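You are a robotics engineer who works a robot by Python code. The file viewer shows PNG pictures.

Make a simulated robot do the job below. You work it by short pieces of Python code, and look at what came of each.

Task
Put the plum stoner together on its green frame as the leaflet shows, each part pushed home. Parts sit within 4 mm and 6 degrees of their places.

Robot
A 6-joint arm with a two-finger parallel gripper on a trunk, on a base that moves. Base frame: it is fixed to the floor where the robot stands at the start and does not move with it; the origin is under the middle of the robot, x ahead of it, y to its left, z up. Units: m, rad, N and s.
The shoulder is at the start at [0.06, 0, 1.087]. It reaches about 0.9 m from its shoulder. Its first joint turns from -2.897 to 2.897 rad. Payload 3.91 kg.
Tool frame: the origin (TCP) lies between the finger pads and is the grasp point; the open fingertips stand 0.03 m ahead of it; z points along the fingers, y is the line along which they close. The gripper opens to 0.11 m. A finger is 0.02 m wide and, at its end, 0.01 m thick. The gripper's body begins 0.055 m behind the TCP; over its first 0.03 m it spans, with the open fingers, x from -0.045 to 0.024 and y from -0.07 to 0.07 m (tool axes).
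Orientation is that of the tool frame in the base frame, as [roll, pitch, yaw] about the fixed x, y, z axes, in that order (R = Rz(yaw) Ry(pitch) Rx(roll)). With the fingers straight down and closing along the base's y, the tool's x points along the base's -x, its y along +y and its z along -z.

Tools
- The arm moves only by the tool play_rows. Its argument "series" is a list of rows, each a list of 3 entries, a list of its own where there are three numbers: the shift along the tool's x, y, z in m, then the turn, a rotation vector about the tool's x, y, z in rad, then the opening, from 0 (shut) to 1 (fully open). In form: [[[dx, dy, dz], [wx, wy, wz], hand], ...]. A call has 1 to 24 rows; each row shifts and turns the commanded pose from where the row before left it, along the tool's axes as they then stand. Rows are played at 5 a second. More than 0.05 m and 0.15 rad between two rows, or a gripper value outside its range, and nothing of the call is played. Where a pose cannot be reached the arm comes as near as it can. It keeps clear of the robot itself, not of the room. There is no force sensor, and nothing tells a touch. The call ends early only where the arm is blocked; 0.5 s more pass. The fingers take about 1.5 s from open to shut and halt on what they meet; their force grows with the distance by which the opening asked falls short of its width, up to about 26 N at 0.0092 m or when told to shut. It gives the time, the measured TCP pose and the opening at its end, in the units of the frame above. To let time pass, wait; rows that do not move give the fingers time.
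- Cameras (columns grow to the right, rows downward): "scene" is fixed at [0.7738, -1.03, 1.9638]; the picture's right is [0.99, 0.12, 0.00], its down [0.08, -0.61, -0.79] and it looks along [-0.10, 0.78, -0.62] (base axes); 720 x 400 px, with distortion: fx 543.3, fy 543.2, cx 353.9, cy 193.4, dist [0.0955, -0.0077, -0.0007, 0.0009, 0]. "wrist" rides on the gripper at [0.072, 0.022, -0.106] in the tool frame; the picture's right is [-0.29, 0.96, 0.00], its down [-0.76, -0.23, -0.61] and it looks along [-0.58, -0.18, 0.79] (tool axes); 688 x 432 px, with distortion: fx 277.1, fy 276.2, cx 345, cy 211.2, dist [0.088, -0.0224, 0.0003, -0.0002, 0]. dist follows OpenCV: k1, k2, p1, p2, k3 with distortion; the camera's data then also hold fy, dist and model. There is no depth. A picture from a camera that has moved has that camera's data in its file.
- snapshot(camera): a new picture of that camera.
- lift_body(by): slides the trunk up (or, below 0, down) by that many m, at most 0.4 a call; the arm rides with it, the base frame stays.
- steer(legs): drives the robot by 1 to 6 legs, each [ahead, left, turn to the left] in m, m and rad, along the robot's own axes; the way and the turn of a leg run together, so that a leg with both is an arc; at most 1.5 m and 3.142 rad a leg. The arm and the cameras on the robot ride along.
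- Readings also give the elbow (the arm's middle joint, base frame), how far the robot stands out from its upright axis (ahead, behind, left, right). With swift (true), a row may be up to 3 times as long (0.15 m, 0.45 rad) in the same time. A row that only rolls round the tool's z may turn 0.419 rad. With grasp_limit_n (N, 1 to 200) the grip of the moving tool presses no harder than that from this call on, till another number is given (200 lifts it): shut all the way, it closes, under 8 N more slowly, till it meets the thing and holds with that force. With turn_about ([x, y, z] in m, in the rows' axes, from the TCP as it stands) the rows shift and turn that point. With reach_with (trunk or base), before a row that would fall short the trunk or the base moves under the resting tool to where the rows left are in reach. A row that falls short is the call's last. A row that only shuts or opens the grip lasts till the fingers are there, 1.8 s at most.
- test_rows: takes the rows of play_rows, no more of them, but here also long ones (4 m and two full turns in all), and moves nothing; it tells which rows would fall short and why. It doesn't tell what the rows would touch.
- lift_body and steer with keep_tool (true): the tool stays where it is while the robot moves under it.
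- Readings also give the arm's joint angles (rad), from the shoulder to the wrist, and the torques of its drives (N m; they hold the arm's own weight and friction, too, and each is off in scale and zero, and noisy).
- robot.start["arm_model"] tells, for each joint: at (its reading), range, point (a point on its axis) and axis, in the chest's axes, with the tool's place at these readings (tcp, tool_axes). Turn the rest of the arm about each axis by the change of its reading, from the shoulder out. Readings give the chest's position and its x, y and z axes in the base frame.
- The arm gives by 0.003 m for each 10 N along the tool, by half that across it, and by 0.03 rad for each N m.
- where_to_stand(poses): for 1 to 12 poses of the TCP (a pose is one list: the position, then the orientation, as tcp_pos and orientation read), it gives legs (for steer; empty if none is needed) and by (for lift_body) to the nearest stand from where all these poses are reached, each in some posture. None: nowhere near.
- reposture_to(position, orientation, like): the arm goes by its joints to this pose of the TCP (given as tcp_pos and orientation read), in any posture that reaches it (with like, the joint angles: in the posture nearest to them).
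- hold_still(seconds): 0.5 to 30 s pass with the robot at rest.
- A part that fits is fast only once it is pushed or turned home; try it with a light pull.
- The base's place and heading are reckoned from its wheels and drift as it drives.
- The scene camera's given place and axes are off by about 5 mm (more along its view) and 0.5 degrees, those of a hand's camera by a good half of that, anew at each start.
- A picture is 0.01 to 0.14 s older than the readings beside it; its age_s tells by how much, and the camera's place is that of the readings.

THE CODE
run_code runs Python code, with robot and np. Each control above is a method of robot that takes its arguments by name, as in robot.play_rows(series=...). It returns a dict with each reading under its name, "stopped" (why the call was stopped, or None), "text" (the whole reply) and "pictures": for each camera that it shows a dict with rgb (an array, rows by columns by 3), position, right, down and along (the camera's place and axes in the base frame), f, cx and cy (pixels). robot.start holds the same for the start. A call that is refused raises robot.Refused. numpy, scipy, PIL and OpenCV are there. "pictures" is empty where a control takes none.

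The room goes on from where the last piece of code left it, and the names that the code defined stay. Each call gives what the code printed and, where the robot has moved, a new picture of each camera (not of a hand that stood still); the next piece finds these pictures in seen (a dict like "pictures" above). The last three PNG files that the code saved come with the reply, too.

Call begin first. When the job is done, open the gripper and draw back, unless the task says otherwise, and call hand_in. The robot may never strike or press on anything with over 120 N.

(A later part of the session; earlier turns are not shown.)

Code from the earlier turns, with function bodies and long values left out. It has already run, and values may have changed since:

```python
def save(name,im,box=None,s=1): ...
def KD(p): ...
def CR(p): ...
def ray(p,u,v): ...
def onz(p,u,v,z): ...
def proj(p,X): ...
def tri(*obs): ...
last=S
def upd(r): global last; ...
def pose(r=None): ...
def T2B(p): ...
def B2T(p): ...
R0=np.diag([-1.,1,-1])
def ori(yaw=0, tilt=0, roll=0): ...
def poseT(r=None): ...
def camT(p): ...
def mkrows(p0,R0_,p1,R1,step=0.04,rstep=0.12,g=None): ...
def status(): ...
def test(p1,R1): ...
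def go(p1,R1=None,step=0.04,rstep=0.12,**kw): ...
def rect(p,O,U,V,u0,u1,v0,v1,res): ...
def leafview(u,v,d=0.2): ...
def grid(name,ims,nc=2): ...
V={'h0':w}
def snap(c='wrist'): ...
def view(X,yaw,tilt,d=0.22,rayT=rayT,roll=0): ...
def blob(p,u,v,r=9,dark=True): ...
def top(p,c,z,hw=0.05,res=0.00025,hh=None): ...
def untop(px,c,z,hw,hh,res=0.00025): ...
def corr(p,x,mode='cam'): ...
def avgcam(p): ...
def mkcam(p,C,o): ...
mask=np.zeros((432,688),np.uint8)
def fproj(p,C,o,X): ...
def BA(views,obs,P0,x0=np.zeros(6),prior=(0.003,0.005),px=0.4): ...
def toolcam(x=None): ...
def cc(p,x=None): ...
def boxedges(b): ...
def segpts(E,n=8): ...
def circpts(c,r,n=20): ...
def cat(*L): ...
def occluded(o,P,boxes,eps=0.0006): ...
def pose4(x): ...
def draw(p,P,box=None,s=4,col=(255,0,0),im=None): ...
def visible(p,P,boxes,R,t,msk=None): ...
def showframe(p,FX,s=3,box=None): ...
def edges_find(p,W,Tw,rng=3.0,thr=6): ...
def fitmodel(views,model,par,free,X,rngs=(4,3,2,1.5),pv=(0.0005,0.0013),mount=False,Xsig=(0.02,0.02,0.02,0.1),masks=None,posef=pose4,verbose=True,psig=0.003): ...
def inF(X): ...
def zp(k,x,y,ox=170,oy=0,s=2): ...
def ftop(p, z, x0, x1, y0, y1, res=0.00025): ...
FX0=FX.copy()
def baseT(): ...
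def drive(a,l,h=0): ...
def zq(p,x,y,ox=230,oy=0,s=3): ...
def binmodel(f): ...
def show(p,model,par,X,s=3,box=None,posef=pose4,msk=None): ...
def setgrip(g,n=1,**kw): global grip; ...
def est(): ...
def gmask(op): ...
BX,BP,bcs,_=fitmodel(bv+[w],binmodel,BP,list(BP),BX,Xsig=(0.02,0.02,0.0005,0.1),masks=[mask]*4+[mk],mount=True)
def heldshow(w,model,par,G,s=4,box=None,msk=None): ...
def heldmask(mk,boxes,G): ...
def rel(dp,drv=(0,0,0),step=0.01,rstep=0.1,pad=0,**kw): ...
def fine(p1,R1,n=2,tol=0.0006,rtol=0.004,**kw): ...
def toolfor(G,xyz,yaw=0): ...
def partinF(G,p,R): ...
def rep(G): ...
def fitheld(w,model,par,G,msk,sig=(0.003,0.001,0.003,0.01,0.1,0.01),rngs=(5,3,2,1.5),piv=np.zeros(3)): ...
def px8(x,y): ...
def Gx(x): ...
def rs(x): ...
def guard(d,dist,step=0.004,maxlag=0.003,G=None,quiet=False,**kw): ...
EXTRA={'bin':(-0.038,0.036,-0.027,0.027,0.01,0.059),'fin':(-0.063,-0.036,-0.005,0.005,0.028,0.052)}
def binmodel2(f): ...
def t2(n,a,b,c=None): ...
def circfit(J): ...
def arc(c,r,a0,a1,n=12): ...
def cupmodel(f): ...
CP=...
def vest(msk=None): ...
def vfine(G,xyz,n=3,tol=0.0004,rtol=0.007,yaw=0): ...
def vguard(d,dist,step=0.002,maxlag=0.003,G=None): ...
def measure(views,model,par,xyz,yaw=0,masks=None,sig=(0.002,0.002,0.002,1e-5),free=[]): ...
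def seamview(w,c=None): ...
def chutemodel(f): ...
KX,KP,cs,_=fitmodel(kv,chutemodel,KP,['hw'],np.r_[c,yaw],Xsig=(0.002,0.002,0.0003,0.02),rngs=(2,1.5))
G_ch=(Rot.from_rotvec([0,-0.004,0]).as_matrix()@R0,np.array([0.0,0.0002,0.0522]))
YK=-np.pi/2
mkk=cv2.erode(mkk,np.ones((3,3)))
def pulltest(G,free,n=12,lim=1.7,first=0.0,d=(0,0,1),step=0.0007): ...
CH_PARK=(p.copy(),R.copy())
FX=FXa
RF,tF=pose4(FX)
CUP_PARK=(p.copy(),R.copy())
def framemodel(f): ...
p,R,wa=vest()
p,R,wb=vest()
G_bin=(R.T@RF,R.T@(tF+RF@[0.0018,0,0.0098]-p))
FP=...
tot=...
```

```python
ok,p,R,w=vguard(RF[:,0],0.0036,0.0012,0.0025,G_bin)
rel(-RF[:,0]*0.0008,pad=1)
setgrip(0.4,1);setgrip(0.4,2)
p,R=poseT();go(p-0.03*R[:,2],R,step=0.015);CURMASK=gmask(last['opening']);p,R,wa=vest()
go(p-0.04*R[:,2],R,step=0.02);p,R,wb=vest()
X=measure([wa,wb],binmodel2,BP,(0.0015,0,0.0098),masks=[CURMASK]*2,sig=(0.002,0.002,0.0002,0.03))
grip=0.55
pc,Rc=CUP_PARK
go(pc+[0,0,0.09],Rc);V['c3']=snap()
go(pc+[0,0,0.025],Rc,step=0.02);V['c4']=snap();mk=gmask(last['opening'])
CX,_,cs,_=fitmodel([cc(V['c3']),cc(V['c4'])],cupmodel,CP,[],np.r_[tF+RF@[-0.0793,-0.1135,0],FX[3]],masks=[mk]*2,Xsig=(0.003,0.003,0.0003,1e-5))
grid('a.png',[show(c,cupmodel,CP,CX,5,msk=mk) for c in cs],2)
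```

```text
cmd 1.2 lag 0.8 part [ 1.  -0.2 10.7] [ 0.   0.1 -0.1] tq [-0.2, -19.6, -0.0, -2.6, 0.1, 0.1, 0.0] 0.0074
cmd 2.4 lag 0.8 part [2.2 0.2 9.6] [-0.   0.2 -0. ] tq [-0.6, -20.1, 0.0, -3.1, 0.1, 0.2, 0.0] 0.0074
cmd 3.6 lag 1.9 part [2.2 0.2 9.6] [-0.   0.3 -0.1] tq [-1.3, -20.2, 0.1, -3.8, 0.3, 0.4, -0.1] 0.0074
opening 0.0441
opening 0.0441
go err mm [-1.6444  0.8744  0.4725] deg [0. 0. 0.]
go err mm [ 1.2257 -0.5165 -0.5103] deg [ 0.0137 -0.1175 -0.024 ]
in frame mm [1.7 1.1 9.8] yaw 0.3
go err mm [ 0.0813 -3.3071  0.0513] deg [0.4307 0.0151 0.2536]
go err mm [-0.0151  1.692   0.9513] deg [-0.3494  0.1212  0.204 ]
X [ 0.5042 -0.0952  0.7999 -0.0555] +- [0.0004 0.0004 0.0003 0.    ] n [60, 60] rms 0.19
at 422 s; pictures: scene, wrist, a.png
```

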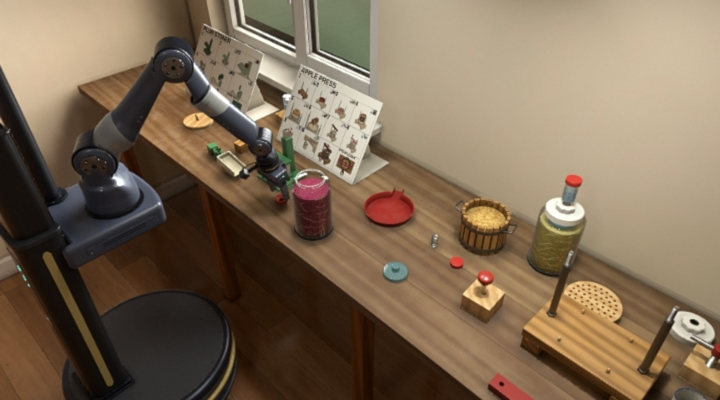

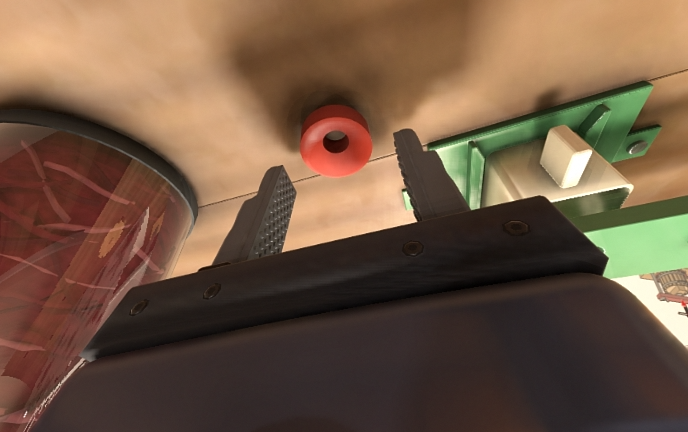

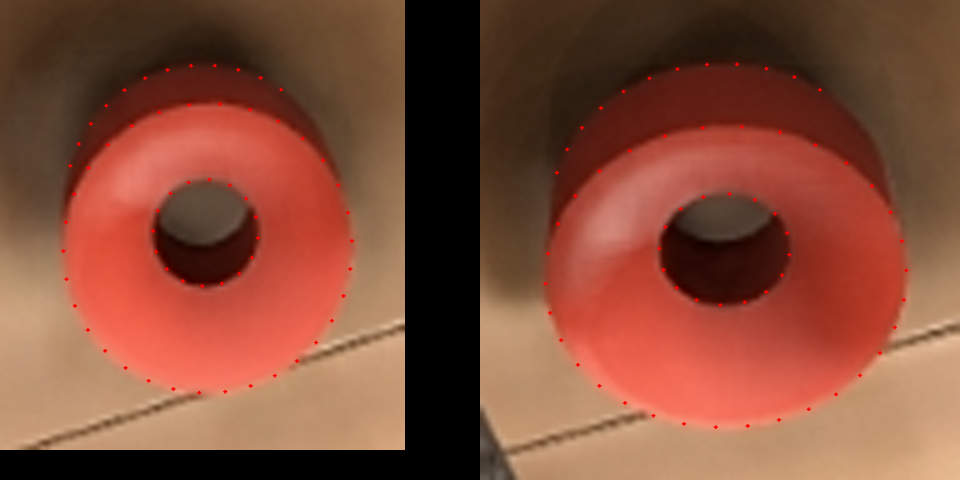

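```python
RC,tC=pose4(CX);Rg=ori(np.degrees(FX[3]),12);pg=tC+np.array([0,0,0.0195])-0.0235*Rg[:,2]
go(pg,Rg,step=0.01);p,R,w=fine(pg,Rg,n=2)
G_cup=(R.T@RC,R.T@(tC-p))
setgrip(0.0,1);setgrip(0.0,2)
rel([0,0,0.115],step=0.02)
p,R,w=est();mk=gmask(last['opening'])
G_cup=fitheld(w,cupmodel,CP,G_cup,mk,sig=(0.002,0.002,0.0007,0.01,0.02,0.001),piv=np.array([0,0,0.025]),rngs=(4,3,2,1.5));print(G_cup)
a=heldshow(w,cupmodel,CP,G_cup,5,(280,110,400,220),mk)
CURMASK=heldmask(mk,[(-0.021,0.021,-0.021,0.021,0.009,0.022)],G_cup)
p1,R1=toolfor(G_cup,(0,0,0.11));go(p1,R1,step=0.02)
p1,R1=toolfor(G_cup,(0,0,0.083));go(p1,R1,step=0.015)
p,R,w=vfine(G_cup,(0,0,0.0756+0.004))
ok,p,R,w=vguard([0,0,-1],0.02,0.002,0.004,G_cup)
save('a.png',a)
```

```text
go err mm [ 0.5004  0.7631 -2.9757] deg [ 0.2223  0.3568 -0.179 ]
fine err mm [ 0.8944 -0.0324  0.0779] deg [-0.2148  0.0832  0.3717]
opening 0.0409
opening 0.0409
X [-0.0005 -0.      0.0005  0.0008  0.008  -0.    ] +- [0.0002 0.0001 0.0005 0.0079 0.008  0.001 ] n [48] rms 0.24
(array([[-0.9767, -0.0072, -0.2145],
       [-0.0066,  1.    , -0.0031],
       [ 0.2145, -0.0016, -0.9767]]), array([0.0045, 0.0001, 0.0429]))
go err mm [1.0528 0.3302 0.1961] deg [-0.0185  0.1251 -0.0159]
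go err mm [ 1.3528 -0.7042  0.5961] deg [-0.0185  0.1251 -0.0159]
  part [ 0.8 -0.4 83.2] [ 0.02  0.05 -0.08]
  part [ 0.2 -0.3 80.5] [ 0.06  0.04 -0.03]
cmd 2.0 lag -1.2 part [ 0.6 -0.  77.4] [ 0. -0. -0.] tq [0.4, -21.8, 0.0, -4.2, 0.1, -0.2, -0.0] 0.0409
cmd 4.0 lag -1.0 part [ 0.4 -0.2 75.6] [ 0.  -0.  -0.1] tq [0.5, -20.9, 0.0, -4.2, 0.1, -0.2, -0.1] 0.0409
cmd 6.0 lag -0.9 part [ 1.  -0.1 73.7] [ 0.   0.1 -0.1] tq [0.7, -21.3, 0.0, -4.4, 0.1, -0.2, -0.1] 0.0409
cmd 8.0 lag -0.7 part [ 0.4 -0.2 71.9] [ 0.  0. -0.] tq [0.2, -21.1, -0.0, -4.2, 0.1, -0.2, -0.0] 0.0409
cmd 10.0 lag -1.2 part [ 0.7 -0.  69.4] [ 0.   0.  -0.1] tq [-0.4, -20.8, 0.0, -4.3, -0.0, -0.1, 0.0] 0.0409
cmd 12.0 lag -1.2 part [ 0.9 -0.5 67.4] [ 0.  -0.  -0.1] tq [0.2, -21.5, 0.0, -4.2, 0.1, -0.2, -0.0] 0.0409
cmd 14.0 lag -0.1 part [ 0.4  0.  66.5] [-0.   0.1 -0. ] tq [1.4, -20.7, -0.0, -3.5, 0.1, -0.2, -0.1] 0.0409
cmd 16.0 lag 2.0 part [ 0.4  0.  66.5] [-0.  0. -0.] tq [1.6, -18.2, 0.0, -3.0, -0.3, -0.2, 0.0] 0.0409
cmd 18.0 lag 4.0 part [ 0.4  0.  66.6] [-0.1  0.  -0.1] tq [0.3, -15.8, 0.0, -2.8, -0.2, -0.2, 0.0] 0.0409
cmd 20.0 lag 6.0 part [ 0.4 -0.  66.6] [-0.1 -0.1 -0.1] tq [0.3, -13.4, 0.0, -2.0, -0.0, -0.2, -0.0] 0.0409
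guard halt
at 437 s; pictures: scene, wrist, a.png
```

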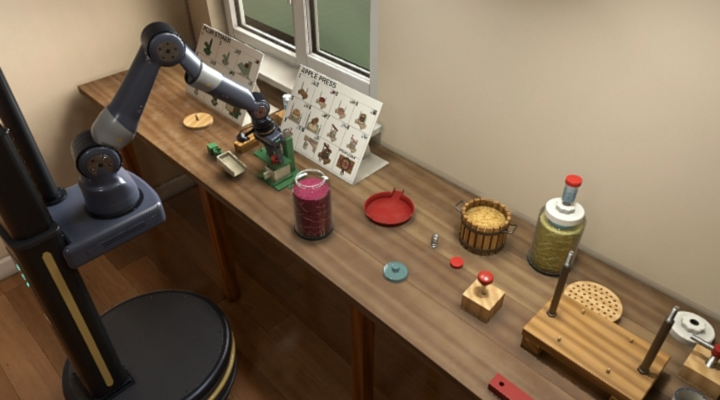

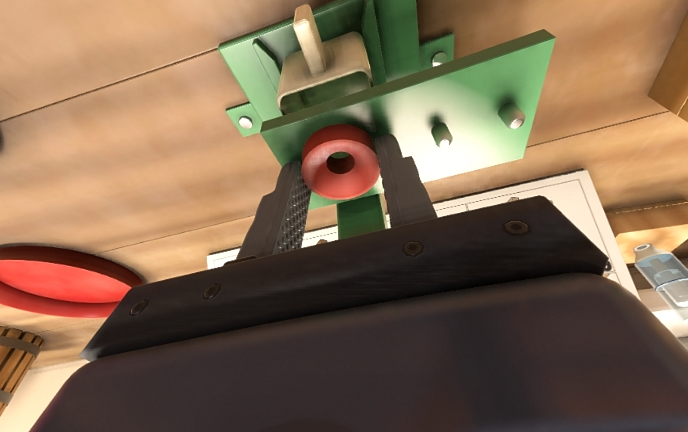

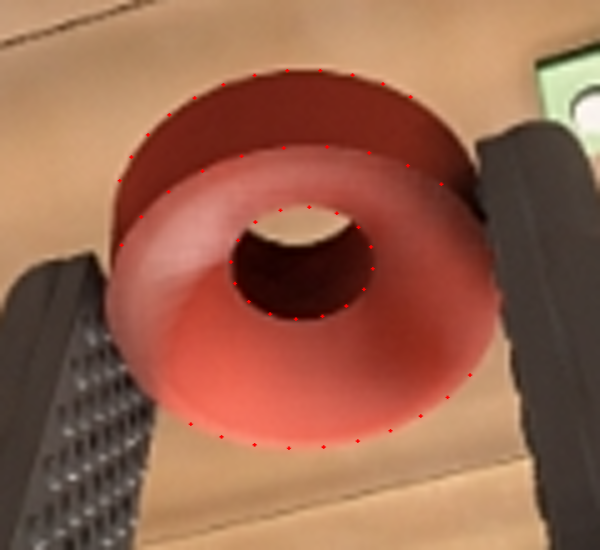

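```python
res_,tot=pulltest(G_cup,-21.3,first=0.004,lim=1.5,step=0.0005)
if res_:
    rel([0,0,-0.002],pad=1)
    setgrip(0.55,1);setgrip(0.55,2)
    EXTRA['cup']=(-0.016,0.016,-0.016,0.016,0.076,0.088)
    CURMASK=gmask(last['opening'])
    rel([0,0,0.035]-0.01*RF[:,0]);p,R,wb=vest()
    X=measure([wb],cupmodel,CP,(0,0,0.0668),masks=[CURMASK])
```

```text
up 0.5 part [ 0.4 -0.  66.6] [-0.1 -0.  -0.1] [0.1, -18.1, -0.0, -3.6, 0.1, -0.3, -0.1]
up 1.0 part [ 0.3 -0.  66.6] [-0.1 -0.  -0.2] [0.0, -18.0, 0.1, -3.7, 0.1, -0.3, -0.1]
up 1.5 part [ 0.4 -0.  66.6] [-0.2 -0.1 -0.2] [0.1, -19.2, 0.0, -4.2, 0.2, -0.2, -0.1]
up 2.0 part [ 0.4 -0.  66.6] [-0.2 -0.1 -0.2] [-0.0, -19.1, -0.0, -4.1, 0.0, -0.3, 0.0]
up 2.5 part [ 0.3 -0.  66.6] [-0.3 -0.1 -0.2] [-0.2, -20.4, 0.0, -4.5, 0.0, -0.5, 0.1]
up 3.0 part [ 0.3 -0.  66.6] [-0.3  0.  -0.1] [-0.1, -21.0, 0.1, -4.5, 0.1, -0.6, -0.0]
up 3.5 part [ 0.3 -0.  66.6] [-0.4  0.  -0.1] [-0.3, -22.2, -0.0, -5.1, 0.2, -0.5, -0.0]
up 4.0 part [ 0.4  0.  66.6] [-0.4  0.  -0.1] [-0.1, -22.4, 0.0, -5.3, 0.5, -0.5, -0.1]
up 4.5 part [ 0.4 -0.  66.6] [-0.3  0.1 -0.1] [-0.1, -23.5, 0.1, -6.0, 0.3, -0.5, 0.1]
holds
opening 0.0598
opening 0.0598
in frame mm [ 0.3  0.1 66.6] yaw 0.0
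at 445 s; pictures: scene, wrist
```

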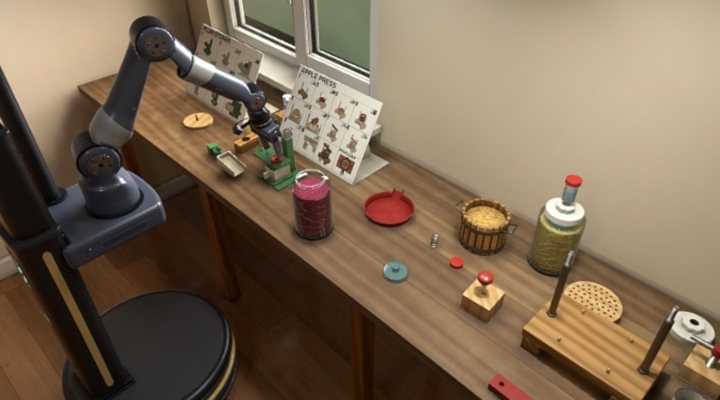

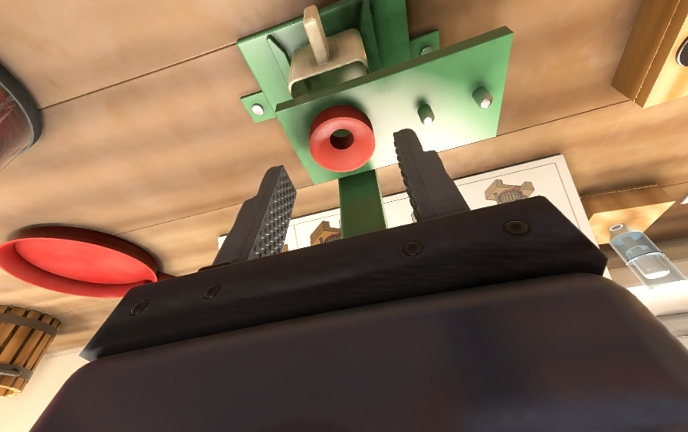

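```python
FXa=FX.copy();FX=FXa-np.array([-0.4513,0.8294,1.4442,-3.9183])/1000;RF,tF=pose4(FX)
pk_,Rk_=CH_PARK
grip=0.72
go(tF+RF@[-0.05,0.05,0.20],ori(-30,5))
go(pk_+[0,0,0.10],Rk_);V['k6']=snap()
go(pk_+[0,0,0.03],Rk_,step=0.02);V['k7']=snap();mk=gmask(last['opening'])
KX2,_,cs,_=fitmodel([cc(V['k6']),cc(V['k7'])],chutemodel,KP,[],np.r_[tF+RF@[-0.0907,0.1505,0.0016],FX[3]-np.radians(90.3)],masks=[mk]*2,Xsig=(0.003,0.003,0.0003,0.02),rngs=(3,2,1.5))
RK,tK=pose4(KX2);Rg=RK@G_ch[0].T;pg=tK-Rg@G_ch[1]
go(pg,Rg,step=0.012);p,R,w=fine(pg,Rg,n=2)
G2=(G_ch[0],R.T@(tK-p))
setgrip(0.0,1);setgrip(0.0,2)
rel([0,0,0.11],step=0.02)
p,R,w=est();mk=gmask(last['opening'])
G2=fitheld(w,chutemodel,KP,G2,mk,sig=(0.001,0.001,0.0007,0.005,0.005,0.005),piv=np.array([0,0,0.02]),rngs=(3,2,1.5));print(G2)
save('a.png',heldshow(w,chutemodel,KP,G2,4,(220,30,430,250),mk))
```

```text
go err mm [-0.8411 -1.0356 -0.3485] deg [ 0.1932  0.038  -0.2627]
go err mm [-0.8983  0.5476 -0.226 ] deg [ 0.0368 -0.0421  0.2969]
go err mm [ 0.7534 -1.0809  0.874 ] deg [-0.0689  0.1353 -0.1035]
X [ 0.5073  0.1692  0.8001 -1.6251] +- [0.0004 0.0004 0.0003 0.0025] n [37, 37] rms 0.18
go err mm [-1.1967 -0.0227 -0.3687] deg [-0.1796 -0.1391  0.0851]
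fine err mm [0.7176 0.2833 1.2693] deg [0.3655 0.3363 0.069 ]
opening 0.0517
opening 0.0517
X [ 0.0008  0.0003  0.0006 -0.0007 -0.0015  0.0011] +- [0.0002 0.0002 0.0004 0.0048 0.0046 0.0031] n [19] rms 0.24
(array([[-1.    , -0.0011,  0.0055],
       [-0.0011,  1.    , -0.0007],
       [-0.0055, -0.0007, -1.    ]]), array([0.0001, 0.0001, 0.0541]))
at 457 s; pictures: scene, wrist, a.png
```

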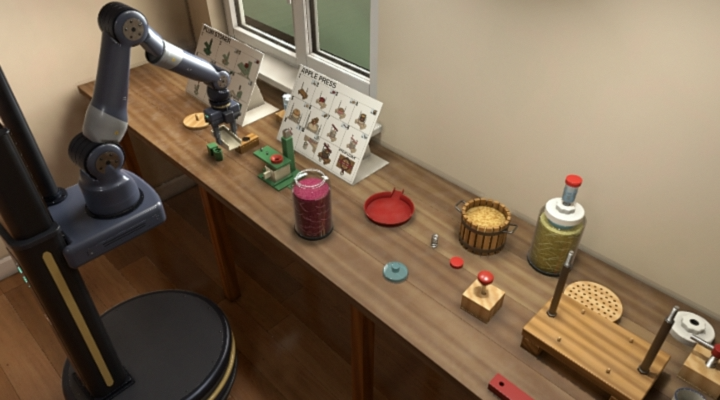

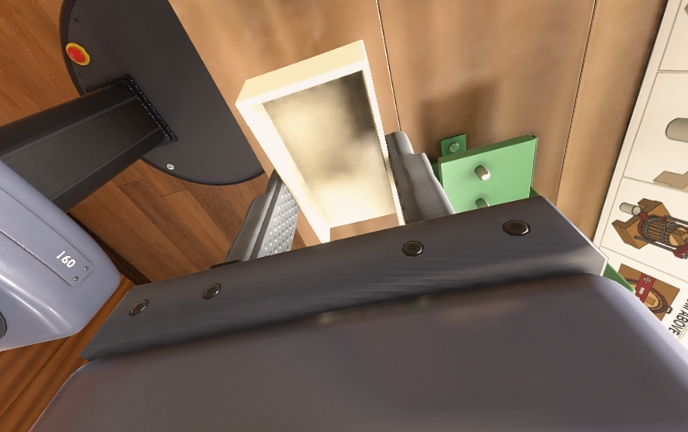

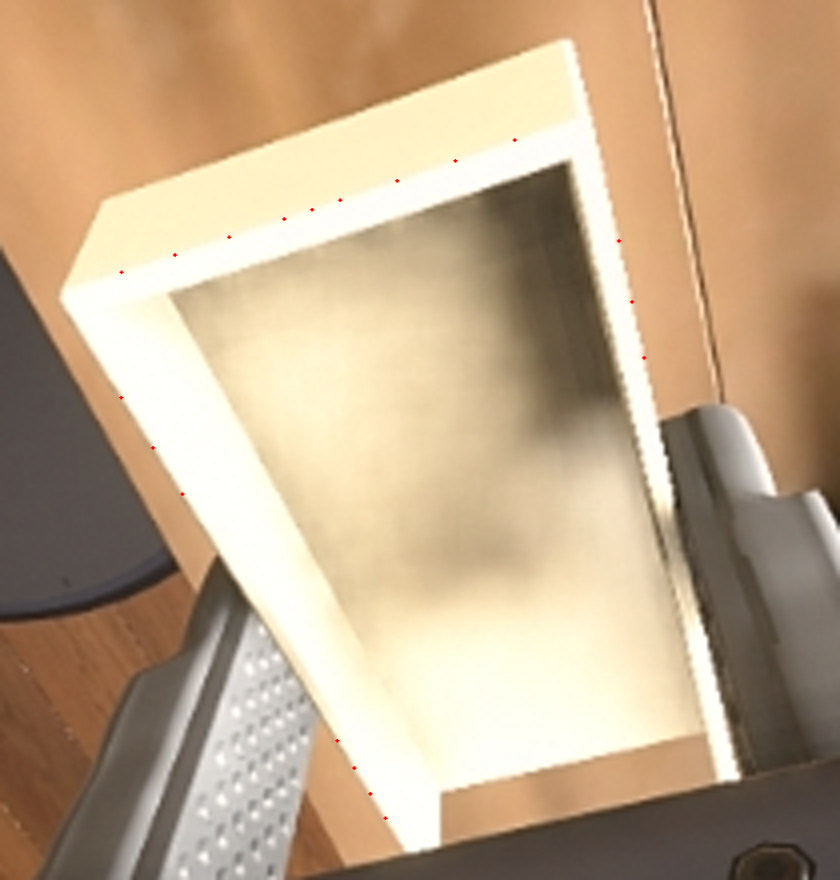

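```python
G_ch=(G_ch[0],np.array([0.0001,0.0001,0.0532]));CURMASK=mkk
p1,R1=toolfor(G_ch,(0.0002,0.0716,0.112),YK-0.005);go(p1,R1,step=0.02)
p1,R1=toolfor(G_ch,(0.0002,0.0716,0.096),YK);go(p1,R1,step=0.01)
p,R,w=vfine(G_ch,(0.0002,0.0716,0.0756+0.015),yaw=YK,rtol=0.009,n=4)
ok,p,R,w=vguard([0,0,-1],0.02,0.002,0.004,G_ch)
```

```text
go err mm [0.7753 0.1518 0.5523] deg [-0.019  -0.3199 -0.2973]
go err mm [-0.9874 -0.8417  0.4523] deg [-0.1251 -0.1996 -0.0101]
  part [ 0.3 70.3 95.8] [  0.07  -0.27 -90.04]
  part [ 0.5 71.2 91.2] [  0.06  -0.27 -90.02]
  part [ 0.1 72.  91. ] [ -0.02   0.05 -89.68]
  part [ 0.1 71.9 90.9] [ -0.02   0.05 -89.68]
cmd 2.0 lag -0.2 part [-0.4 71.9 88.7] [  0.    0.1 -89.7] tq [-0.3, -22.3, 0.0, -4.6, 0.0, -0.0, 0.0] 0.0517
cmd 4.0 lag -0.4 part [-0.3 72.1 86.5] [  0.    0.1 -89.6] tq [0.2, -23.0, 0.0, -4.5, 0.1, -0.0, -0.0] 0.0517
cmd 6.0 lag 0.6 part [ 0.  71.7 85.5] [ -0.    0.1 -89.6] tq [0.7, -22.1, 0.0, -4.9, 0.0, -0.1, -0.1] 0.0517
cmd 8.0 lag -0.1 part [ 0.4 71.8 82.8] [  0.    0.1 -89.7] tq [0.7, -22.1, 0.1, -5.1, 0.1, 0.0, -0.1] 0.0517
cmd 10.0 lag -0.5 part [ 0.  72.  80.4] [ -0.    0.  -89.6] tq [-0.1, -22.4, -0.0, -4.5, 0.0, -0.0, -0.0] 0.0517
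cmd 12.0 lag -1.0 part [ 0.3 71.4 77.9] [ -0.    0.1 -89.7] tq [0.3, -22.6, 0.1, -4.5, 0.0, -0.0, -0.0] 0.0517
cmd 14.0 lag 1.3 part [-0.1 71.6 78.2] [ -0.1   0.4 -89.7] tq [-0.1, -20.6, 0.1, -3.7, 0.2, 0.1, -0.0] 0.0517
cmd 16.0 lag 3.3 part [-0.1 71.6 78.2] [ -0.1   0.5 -89.7] tq [-0.5, -18.5, 0.0, -2.6, 0.1, -0.1, -0.0] 0.0517
cmd 18.0 lag 5.3 part [-0.1 71.6 78.2] [ -0.1   0.5 -89.7] tq [-0.4, -15.8, 0.0, -2.3, 0.2, 0.2, -0.1] 0.0517
guard halt
at 467 s; pictures: scene, wrist
```

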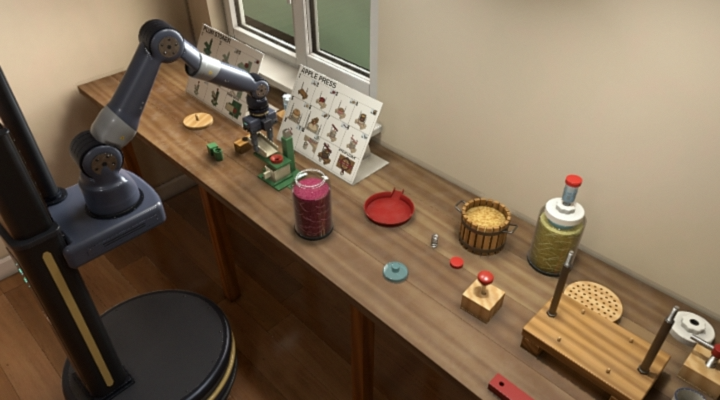

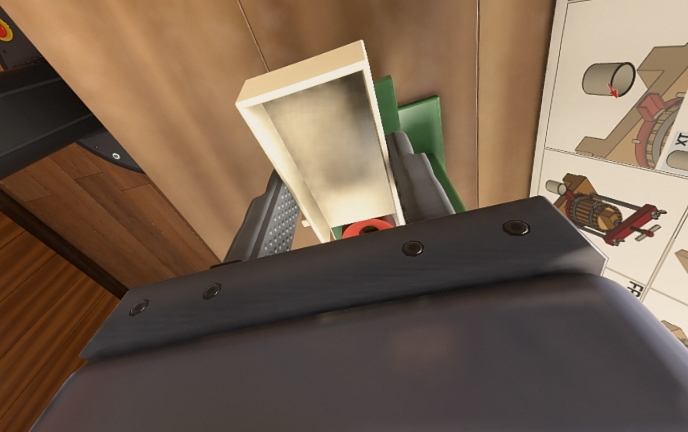

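```python
res_,tot=pulltest(G_ch,-22.3,first=0.003,lim=1.5,step=0.0005)
if res_:
    rel([0,0,-0.0015],pad=1)
    setgrip(0.7,1);setgrip(0.7,2)
    rel([0,0,0.06],step=0.015)
    FX=FXa.copy();RF,tF=pose4(FX)
    EXTRA['chute']=(-0.026,0.026,0.02,0.125,0.092,0.125)
    grip=1.0
    go(tF+RF@[-0.07,0.06,0.20],ori(0,15));CURMASK=mask;p,R,wa=vest()
    go(tF+RF@[-0.09,0.06,0.15],ori(0,35));p,R,wb=vest()
    X=measure([wa,wb],chutemodel,KP,(0,0.0715,0.076),YK,sig=(0.002,0.002,0.002,0.02))
    grid('a.png',[show(c,chutemodel,KP,X,3,(200,0,520,240)) for c in(wa,wb)],2)
```

```text
up 0.5 part [-0.1 71.6 78.2] [ -0.1   0.5 -89.7] [-0.3, -19.5, 0.0, -3.3, 0.1, 0.1, -0.0]
up 1.0 part [-0.1 71.6 78.2] [ -0.1   0.5 -89.7] [-0.4, -19.8, -0.0, -3.1, 0.1, 0.1, 0.0]
up 1.5 part [-0.1 71.6 78.2] [ -0.1   0.5 -89.7] [0.8, -21.0, 0.1, -4.1, -0.2, -0.1, 0.0]
up 2.0 part [-0.1 71.6 78.2] [ -0.2   0.5 -89.7] [-1.9, -23.0, -0.0, -4.2, 0.2, -0.0, 0.1]
up 2.5 part [-0.1 71.6 78.2] [ -0.2   0.5 -89.7] [-1.7, -22.4, 0.1, -4.5, 0.4, 0.1, -0.0]
up 3.0 part [-0.1 71.6 78.2] [ -0.2   0.5 -89.7] [-2.3, -24.6, 0.0, -4.7, 0.5, 0.0, 0.0]
holds
opening 0.0774
opening 0.0774
go err mm [-1.3848 -0.7526 -0.1927] deg [ 0.5858 -0.0713 -0.3243]
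go err mm [ 2.3661 -1.0758  5.9073] deg [-0.2711  2.2262  0.0844]
in frame mm [ 0.5 71.3 74.9] yaw -89.3
at 478 s; pictures: scene, wrist, a.png
```

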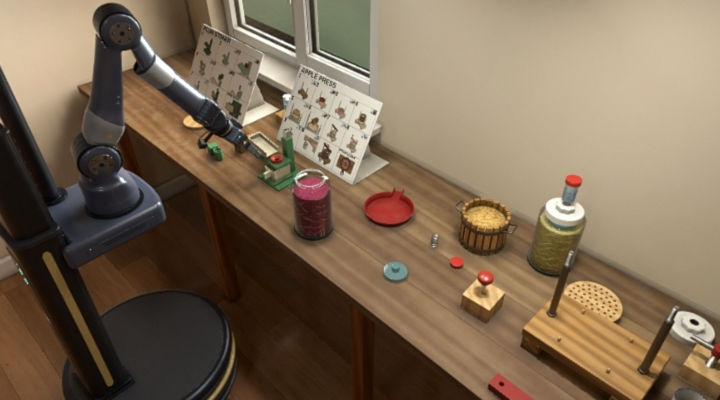

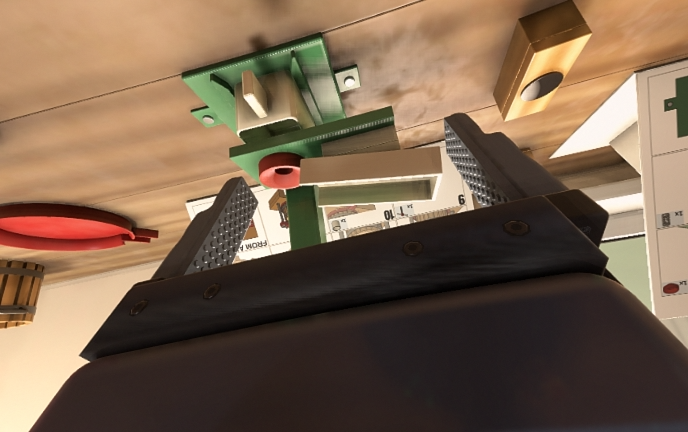

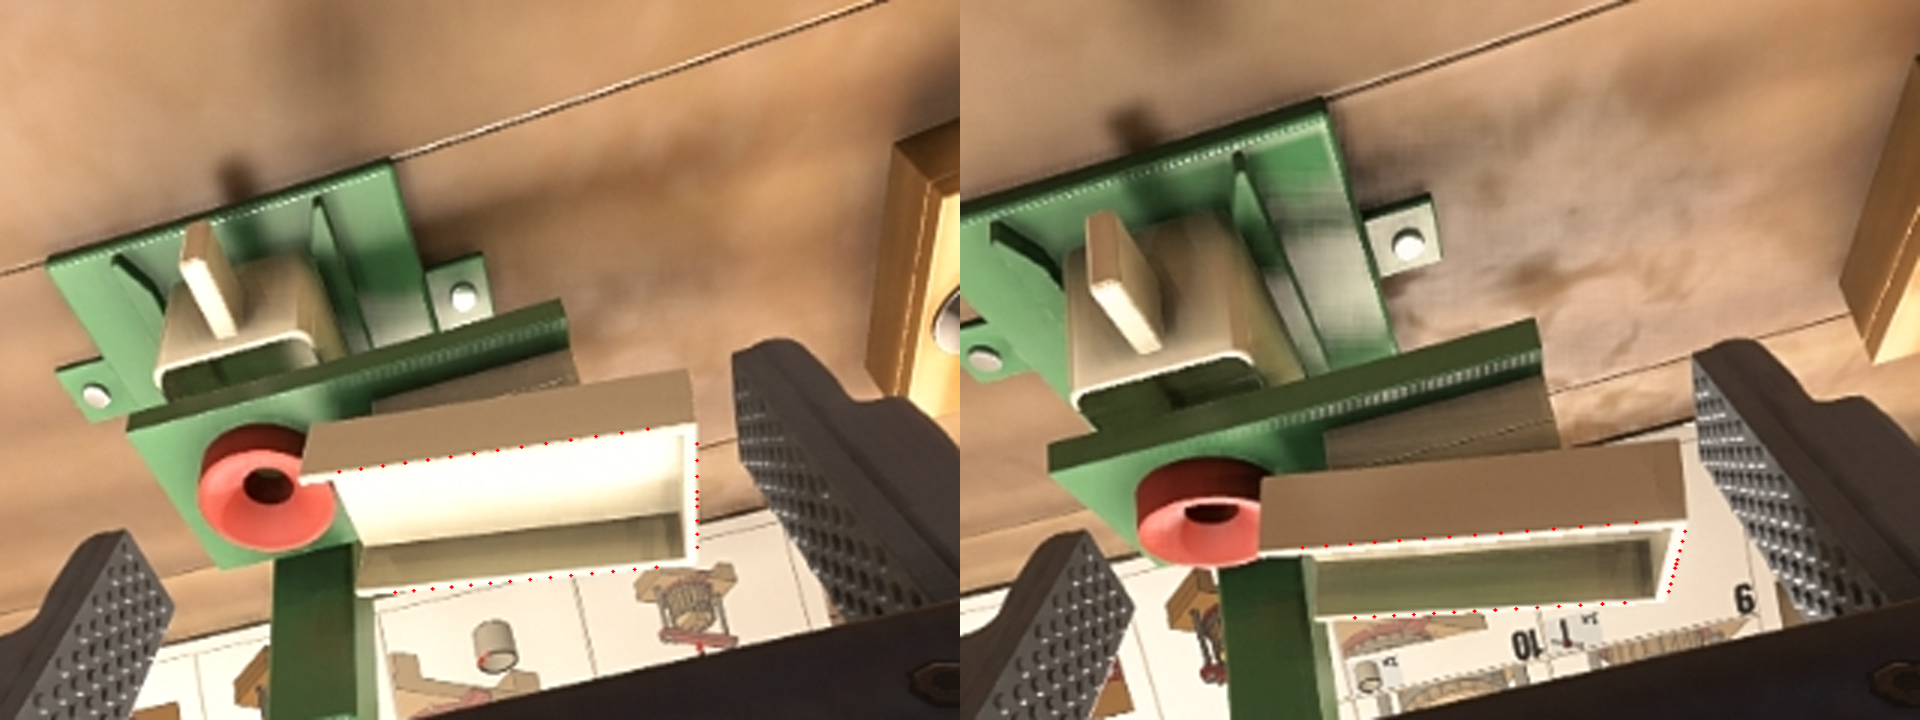

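```python
status()
go(tF+RF@[-0.08,0.10,0.22],ori(0,5))
Hc=tF+RF@[-0.076,0.275,0.035]
V['d0']=view(Hc,20,10,0.22);V['d1']=view(Hc,76,15,0.22);V['d2']=view(Hc,76,-5,0.21);status()
HP=dict(bw=0.016,bz=0.034,rx=-0.052,rr=0.015,rz=0.042,ri=0.012,ww=0.008,wz=0.028)
def headmodel(f):
    blk=(-f['bw'],f['bw'],-f['bw'],f['bw'],0,f['bz']);web=(f['rx'],-f['bw'],-f['ww'],f['ww'],0.002,f['wz'])
    P,T=cat(segpts(boxedges(blk)[4:8],10),circpts((f['rx'],0,f['rz']),f['rr'],28),circpts((f['rx'],0,f['rz']),f['ri'],20))
    k=0.0105
    return P,T,[blk,web,(f['rx']-k,f['rx']+k,-k,k,0,f['rz']-0.001)]
dv=[cc(V[k]) for k in('d0','d1','d2')]
h0_=np.r_[FX0[:3]];Rr,tr=pose4(FX0);hb=Rr.T@(np.array([0.4985,0.3369,0.7995])-tr)
HX=np.r_[tF+RF@hb,FX[3]+np.radians(79.2)-FX0[3]]
HX,HP,cs,_=fitmodel(dv,headmodel,HP,['bw','bz','rx','rr','rz','ri'],HX,Xsig=(0.004,0.004,0.0003,0.03),rngs=(4,3,2,1.5),psig=0.001)
grid('a.png',[show(c,headmodel,HP,HX,5,(280,30,410,180)) for c in cs],3)
```

```text
t 478.0 tcpT [0.5054 0.079  0.9558] z [ 0.5413 -0.0031 -0.8408] y [-0.0016  1.     -0.0047] open 0.11 q [0.25, 0.499, 0.0, 2.03, 1.208, 0.166, -1.456]
go err mm [0.9387 0.1766 0.0073] deg [-0.0338 -0.0421  0.1456]
go err mm [-1.0037  1.8277  0.6829] deg [-0.032   0.0209 -0.2603]
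go err mm [ 1.9096 -1.2424 -1.3373] deg [-0.079   0.1102  0.3755]
go err mm [ 0.5989 -1.6511  0.3676] deg [ 0.1481  0.0565 -0.2289]
t 485.1 tcpT [0.5387 0.3121 0.9283] z [-0.0224 -0.0819 -0.9964] y [-0.9693  0.2458  0.0016] open 0.11 q [-0.379, 0.778, 0.0, 1.468, -0.084, 0.944, -0.934]
X [0.5347 0.319  0.8001 1.3371] +- [0.0004 0.0004 0.0003 0.0024] n [88, 88, 88] rms 0.26
{'bw': 0.0157, 'bz': 0.0342, 'rx': -0.0518, 'rr': 0.0144, 'rz': 0.0417, 'ri': 0.0122}
at 485 s; pictures: scene, wrist, a.png
```

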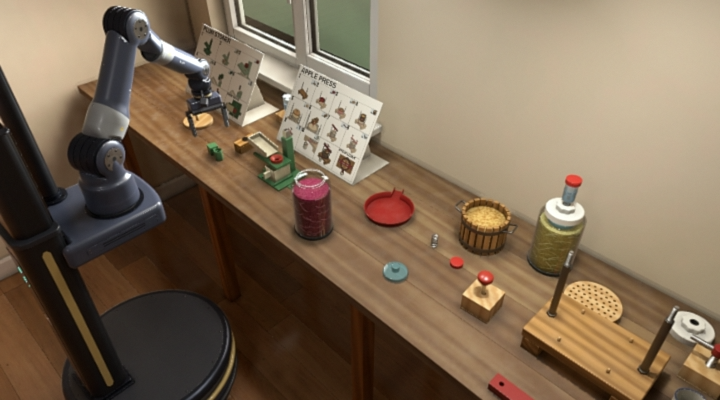

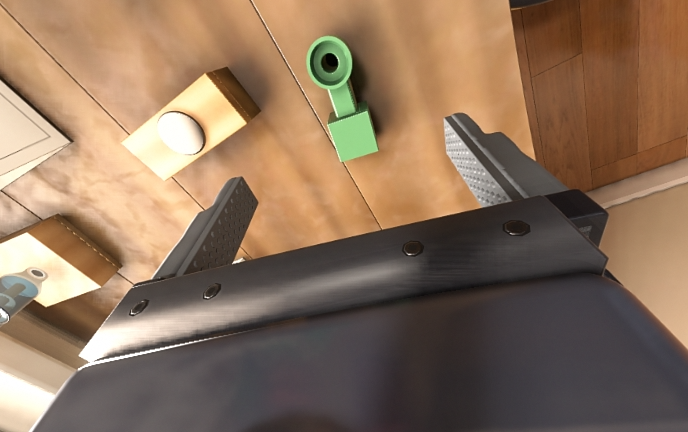

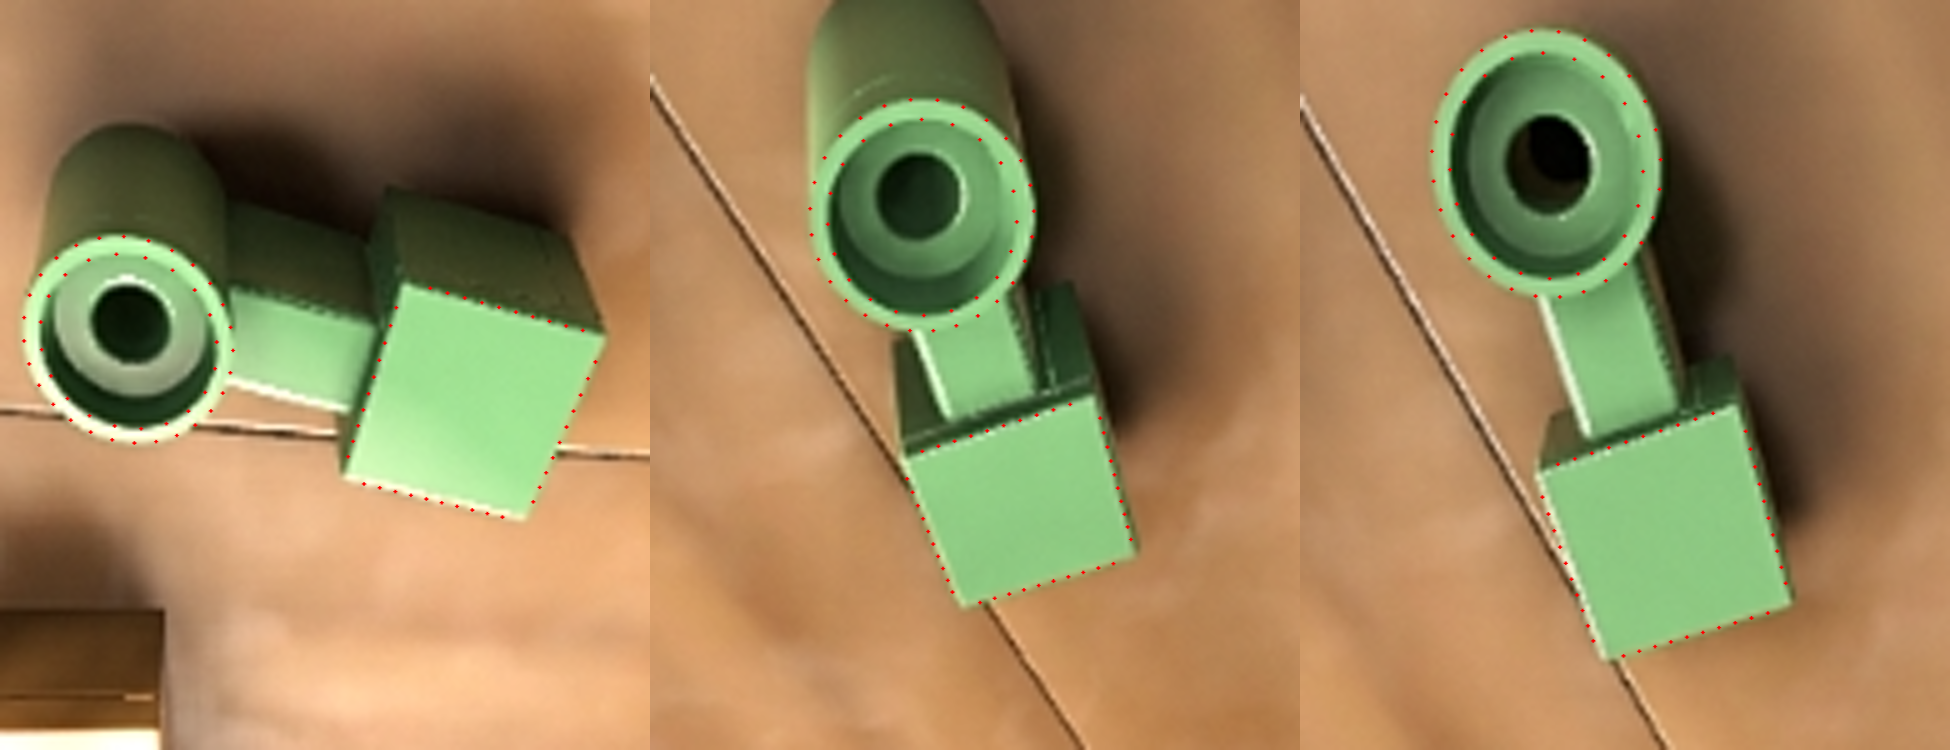

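```python
RH,tH=pose4(HX);Rg=RH@R0;pg=tH+np.array([0,0,0.038])
grip=0.5
go(pg+[0,0,0.04],Rg,step=0.02)
p,R,w=fine(pg+[0,0,0.03],Rg);w=cc(w);mk=gmask(last['opening'])
HX1,_,cs,_=fitmodel([w],headmodel,HP,[],HX,masks=[mk],Xsig=(0.003,0.003,0.0003,0.02),pv=(1e-6,1e-6),rngs=(3,2,1.5));print((HX1-HX)*1000)
RH,tH=pose4((HX+HX1)/2);pg=tH+np.array([0,0,0.038])
go(pg,Rg,step=0.012);p,R,w=fine(pg,Rg,n=2)
G_h=(R.T@RH,R.T@(tH-p));print(G_h)
setgrip(0.0,1);setgrip(0.0,2)
p,R,w0=est()
rel([0,0,0.05],step=0.012)
p,R,w=est();mk=gmask(last['opening'])
G_h=fitheld(w,headmodel,HP,G_h,mk,sig=(0.001,0.001,0.0007,0.01,0.01,0.01),piv=np.array([0,0,0.02]),rngs=(3,2,1.5));print(G_h)
grid('a.png',[heldshow(x,headmodel,HP,G_h,5,(270,40,410,240),mk) for x in(w0,w)])
```

```text
go err mm [-0.8188  0.5884  1.0077] deg [-0.2441 -0.0356 -0.0286]
fine err mm [ 1.4222  0.8657 -0.3028] deg [-0.2831  0.001  -0.0006]
X [0.5352 0.3196 0.7997 1.3373] +- [0.0001 0.0001 0.0002 0.0022] n [88] rms 0.36
[ 0.4601  0.5744 -0.4121  0.2107]
go err mm [ 0.9355 -0.9407  0.2138] deg [ 0.2017  0.1046 -0.0858]
fine err mm [-0.4049  1.1964  0.617 ] deg [-0.1157 -0.203  -0.019 ]
(array([[-1.    ,  0.0004,  0.0011],
       [ 0.0004,  1.    , -0.0039],
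       [-0.0011, -0.0039, -1.    ]]), array([ 0.001 , -0.0005,  0.0386]))
opening 0.0318
opening 0.0318
X [-0.0008  0.0007 -0.0001  0.0028  0.003   0.0002] +- [0.0001 0.0005 0.0002 0.0086 0.0042 0.0077] n [63] rms 0.3
(array([[-1.    ,  0.0002, -0.0018],
       [ 0.0002,  1.    , -0.0011],
       [ 0.0018, -0.0011, -1.    ]]), array([0.0003, 0.0002, 0.0386]))
at 493 s; pictures: scene, wrist, a.png
```

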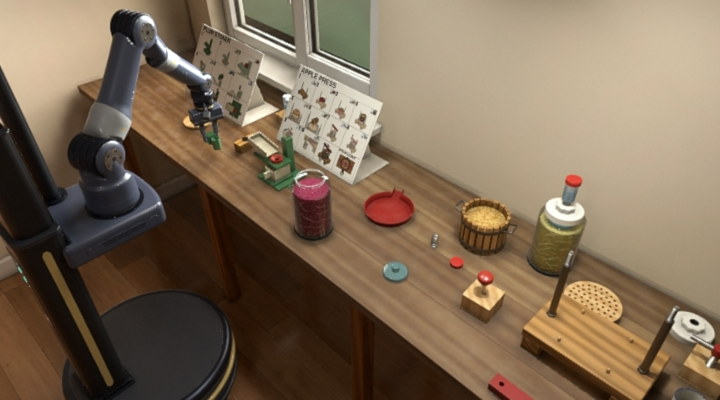

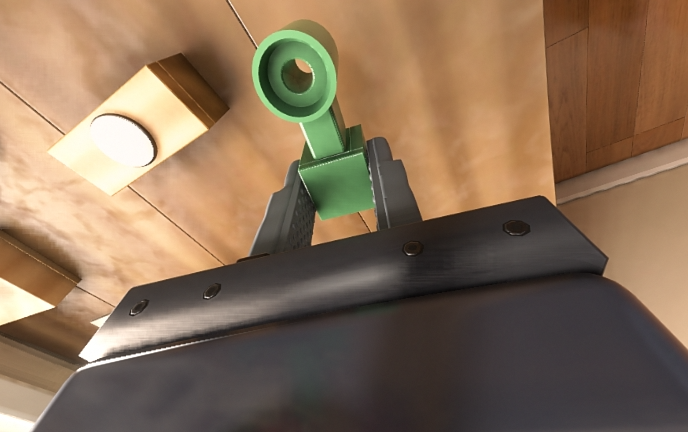

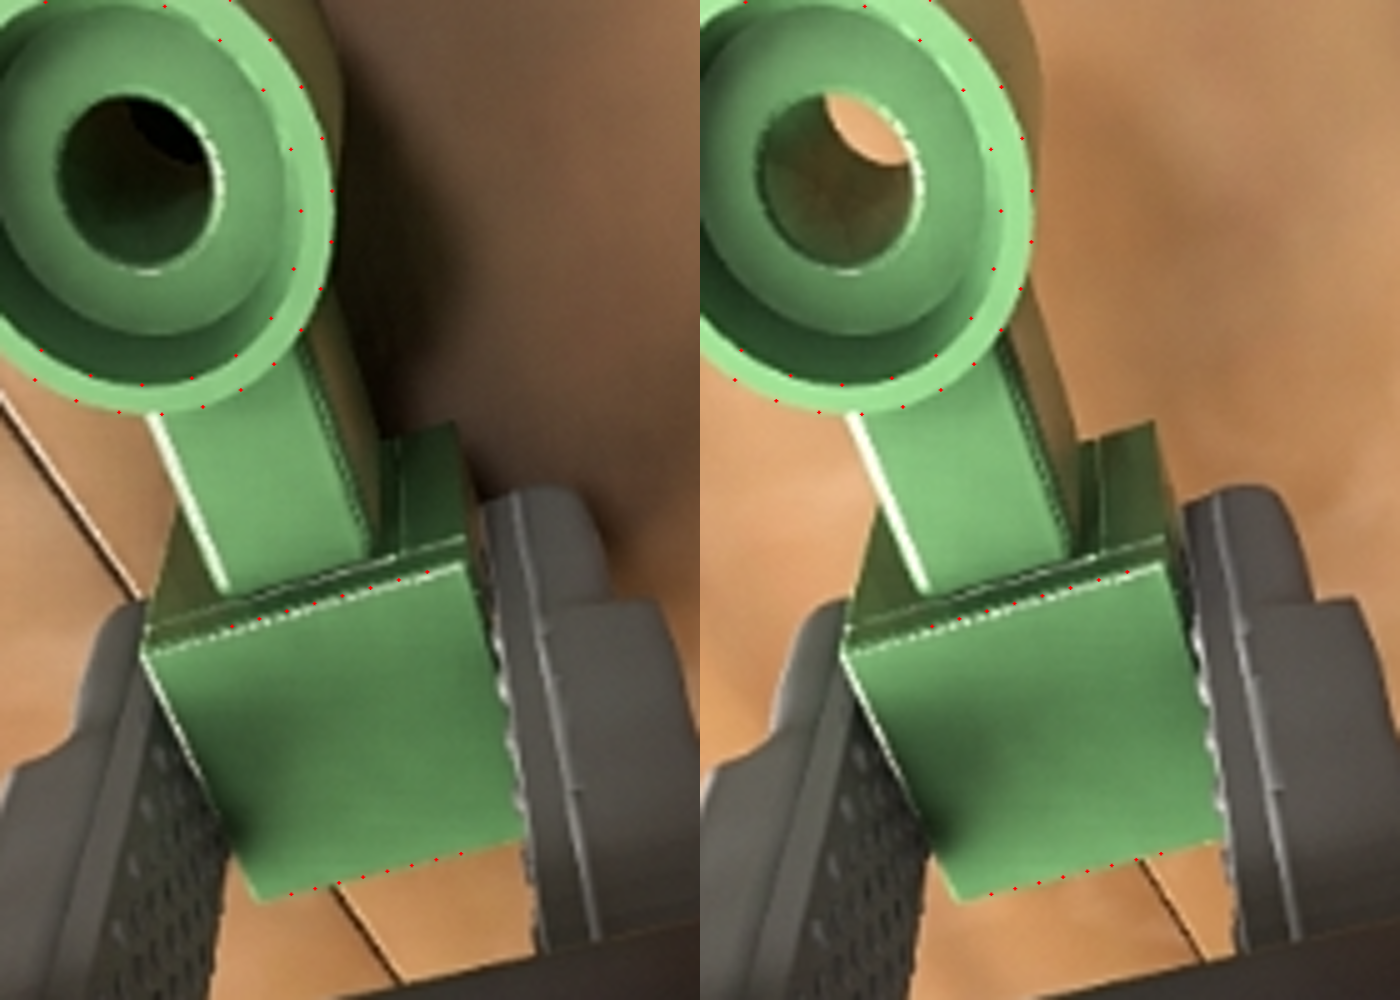

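```python
EXTRA['chute']=(-0.027,0.027,0.019,0.126,0.09,0.131)
mkh=heldmask(gmask(last['opening']),[(-0.0158,0.0158,-0.0158,0.0158,0,0.0342),(-0.064,-0.04,-0.012,0.012,0,0.042),(-0.052,-0.015,-0.008,0.008,0,0.03)],G_h)
CURMASK=mkh
rel([0,0,0.17],step=0.03)
p1,R1=toolfor(G_h,(0.052,0.05,0.20));go(p1,R1);V['e0']=snap()
p1,R1=toolfor(G_h,(0.052,-0.05,0.20));go(p1,R1);V['e1']=snap()
p1,R1=toolfor(G_h,(0.052,0.0,0.195));go(p1,R1,step=0.02);V['e2']=snap()
FXb,FP,cs,_=fitmodel([cc(V[k]) for k in('e0','e1','e2')],framemodel,FP,['cx'],FX,masks=[mkh]*3,Xsig=(0.002,0.002,0.0005,0.005),rngs=(3,2,1.5),psig=0.0005)
print((FXb-FX)*1000);status()
grid('a.png',[show(c,framemodel,FP,FXb,2.6,(200,0,480,240),msk=mkh) for c in cs],3)
```

```text
go err mm [-0.1093  2.3729  0.8433] deg [0.0415 0.2174 0.1923]
go err mm [ 0.6042  0.5064 -0.7567] deg [ 0.2051 -0.1358  0.1357]
go err mm [-1.3926  1.428  -0.3567] deg [ 0.0192 -0.1832 -0.2086]
X [ 0.5894  0.0152  0.8002 -0.0534] +- [0.0004 0.0004 0.0004 0.0028] n [53, 51, 9] rms 0.51
{'cx': 0.0519}
[-0.189   0.0344  0.3341  2.174 ]
t 500.2 tcpT [0.6403 0.0136 1.0331] z [ 0.005  -0.0009 -1.    ] y [ 0.0594  0.9982 -0.0006] open 0.0318 q [0.237, 0.846, 0.0, 0.974, 0.002, 1.316, -0.22]
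at 500 s; pictures: scene, wrist
```

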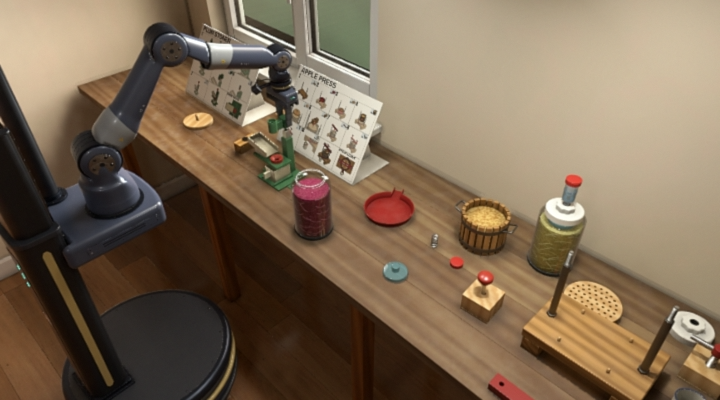

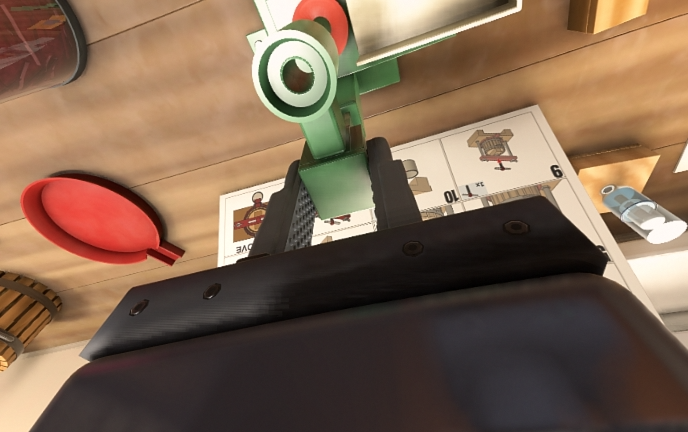

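```python
FX=FXb;RF,tF=pose4(FX)
def chutemodel2(f):
    P,T,B=chutemodel(f);return P,T,[]
XK=measure(cs[:2]+[wa,wb],chutemodel,KP,(0.0003,0.0714,0.0756),YK,masks=[mkh,mkh,mask,mask],sig=(0.001,0.001,0.001,0.005))
KF=np.r_[RF.T@(XK[:3]-tF),XK[3]-FX[3]]
fm2=framemodel
def framemodel(f):
    P,T,B=fm2(f);Pk,Tk,_=chutemodel(KP);R_,t_=pose4(KF)
    B=[b for b in B if b is not EXTRA['chute']]+[(-0.0255,0.0255,0.021,0.124,0.09,0.1105),(-0.0255,0.0255,0.07,0.124,0.09,0.119),(-0.017,0.017,0.04,0.1,0.076,0.1)]
    return np.vstack([P,Pk@R_.T+t_]),np.vstack([T,Tk@R_.T]),B
_,_,cs,_=fitmodel([cc(V[k]) for k in('e0','e1','e2')],framemodel,FP,[],FX,masks=[mkh]*3,Xsig=(1e-5,)*4,rngs=(3,2,1.5))
grid('c.png',[show(c,framemodel,FP,FX,2.2,(220,0,530,220),msk=mkh) for c in cs],3)
```

```text
in frame mm [ 0.3 71.1 75.1] yaw -89.7
X [ 0.5894  0.0152  0.8002 -0.0534] +- [0. 0. 0. 0.] n [87, 78, 48] rms 0.46
at 500 s; pictures: none, as the robot has not moved
```

```python
grid('c.png',[show(c,framemodel,FP,FX,2.8,(220,0,530,220),msk=mkh) for c in cs],2)
```

```text
at 500 s; pictures: c.png
```

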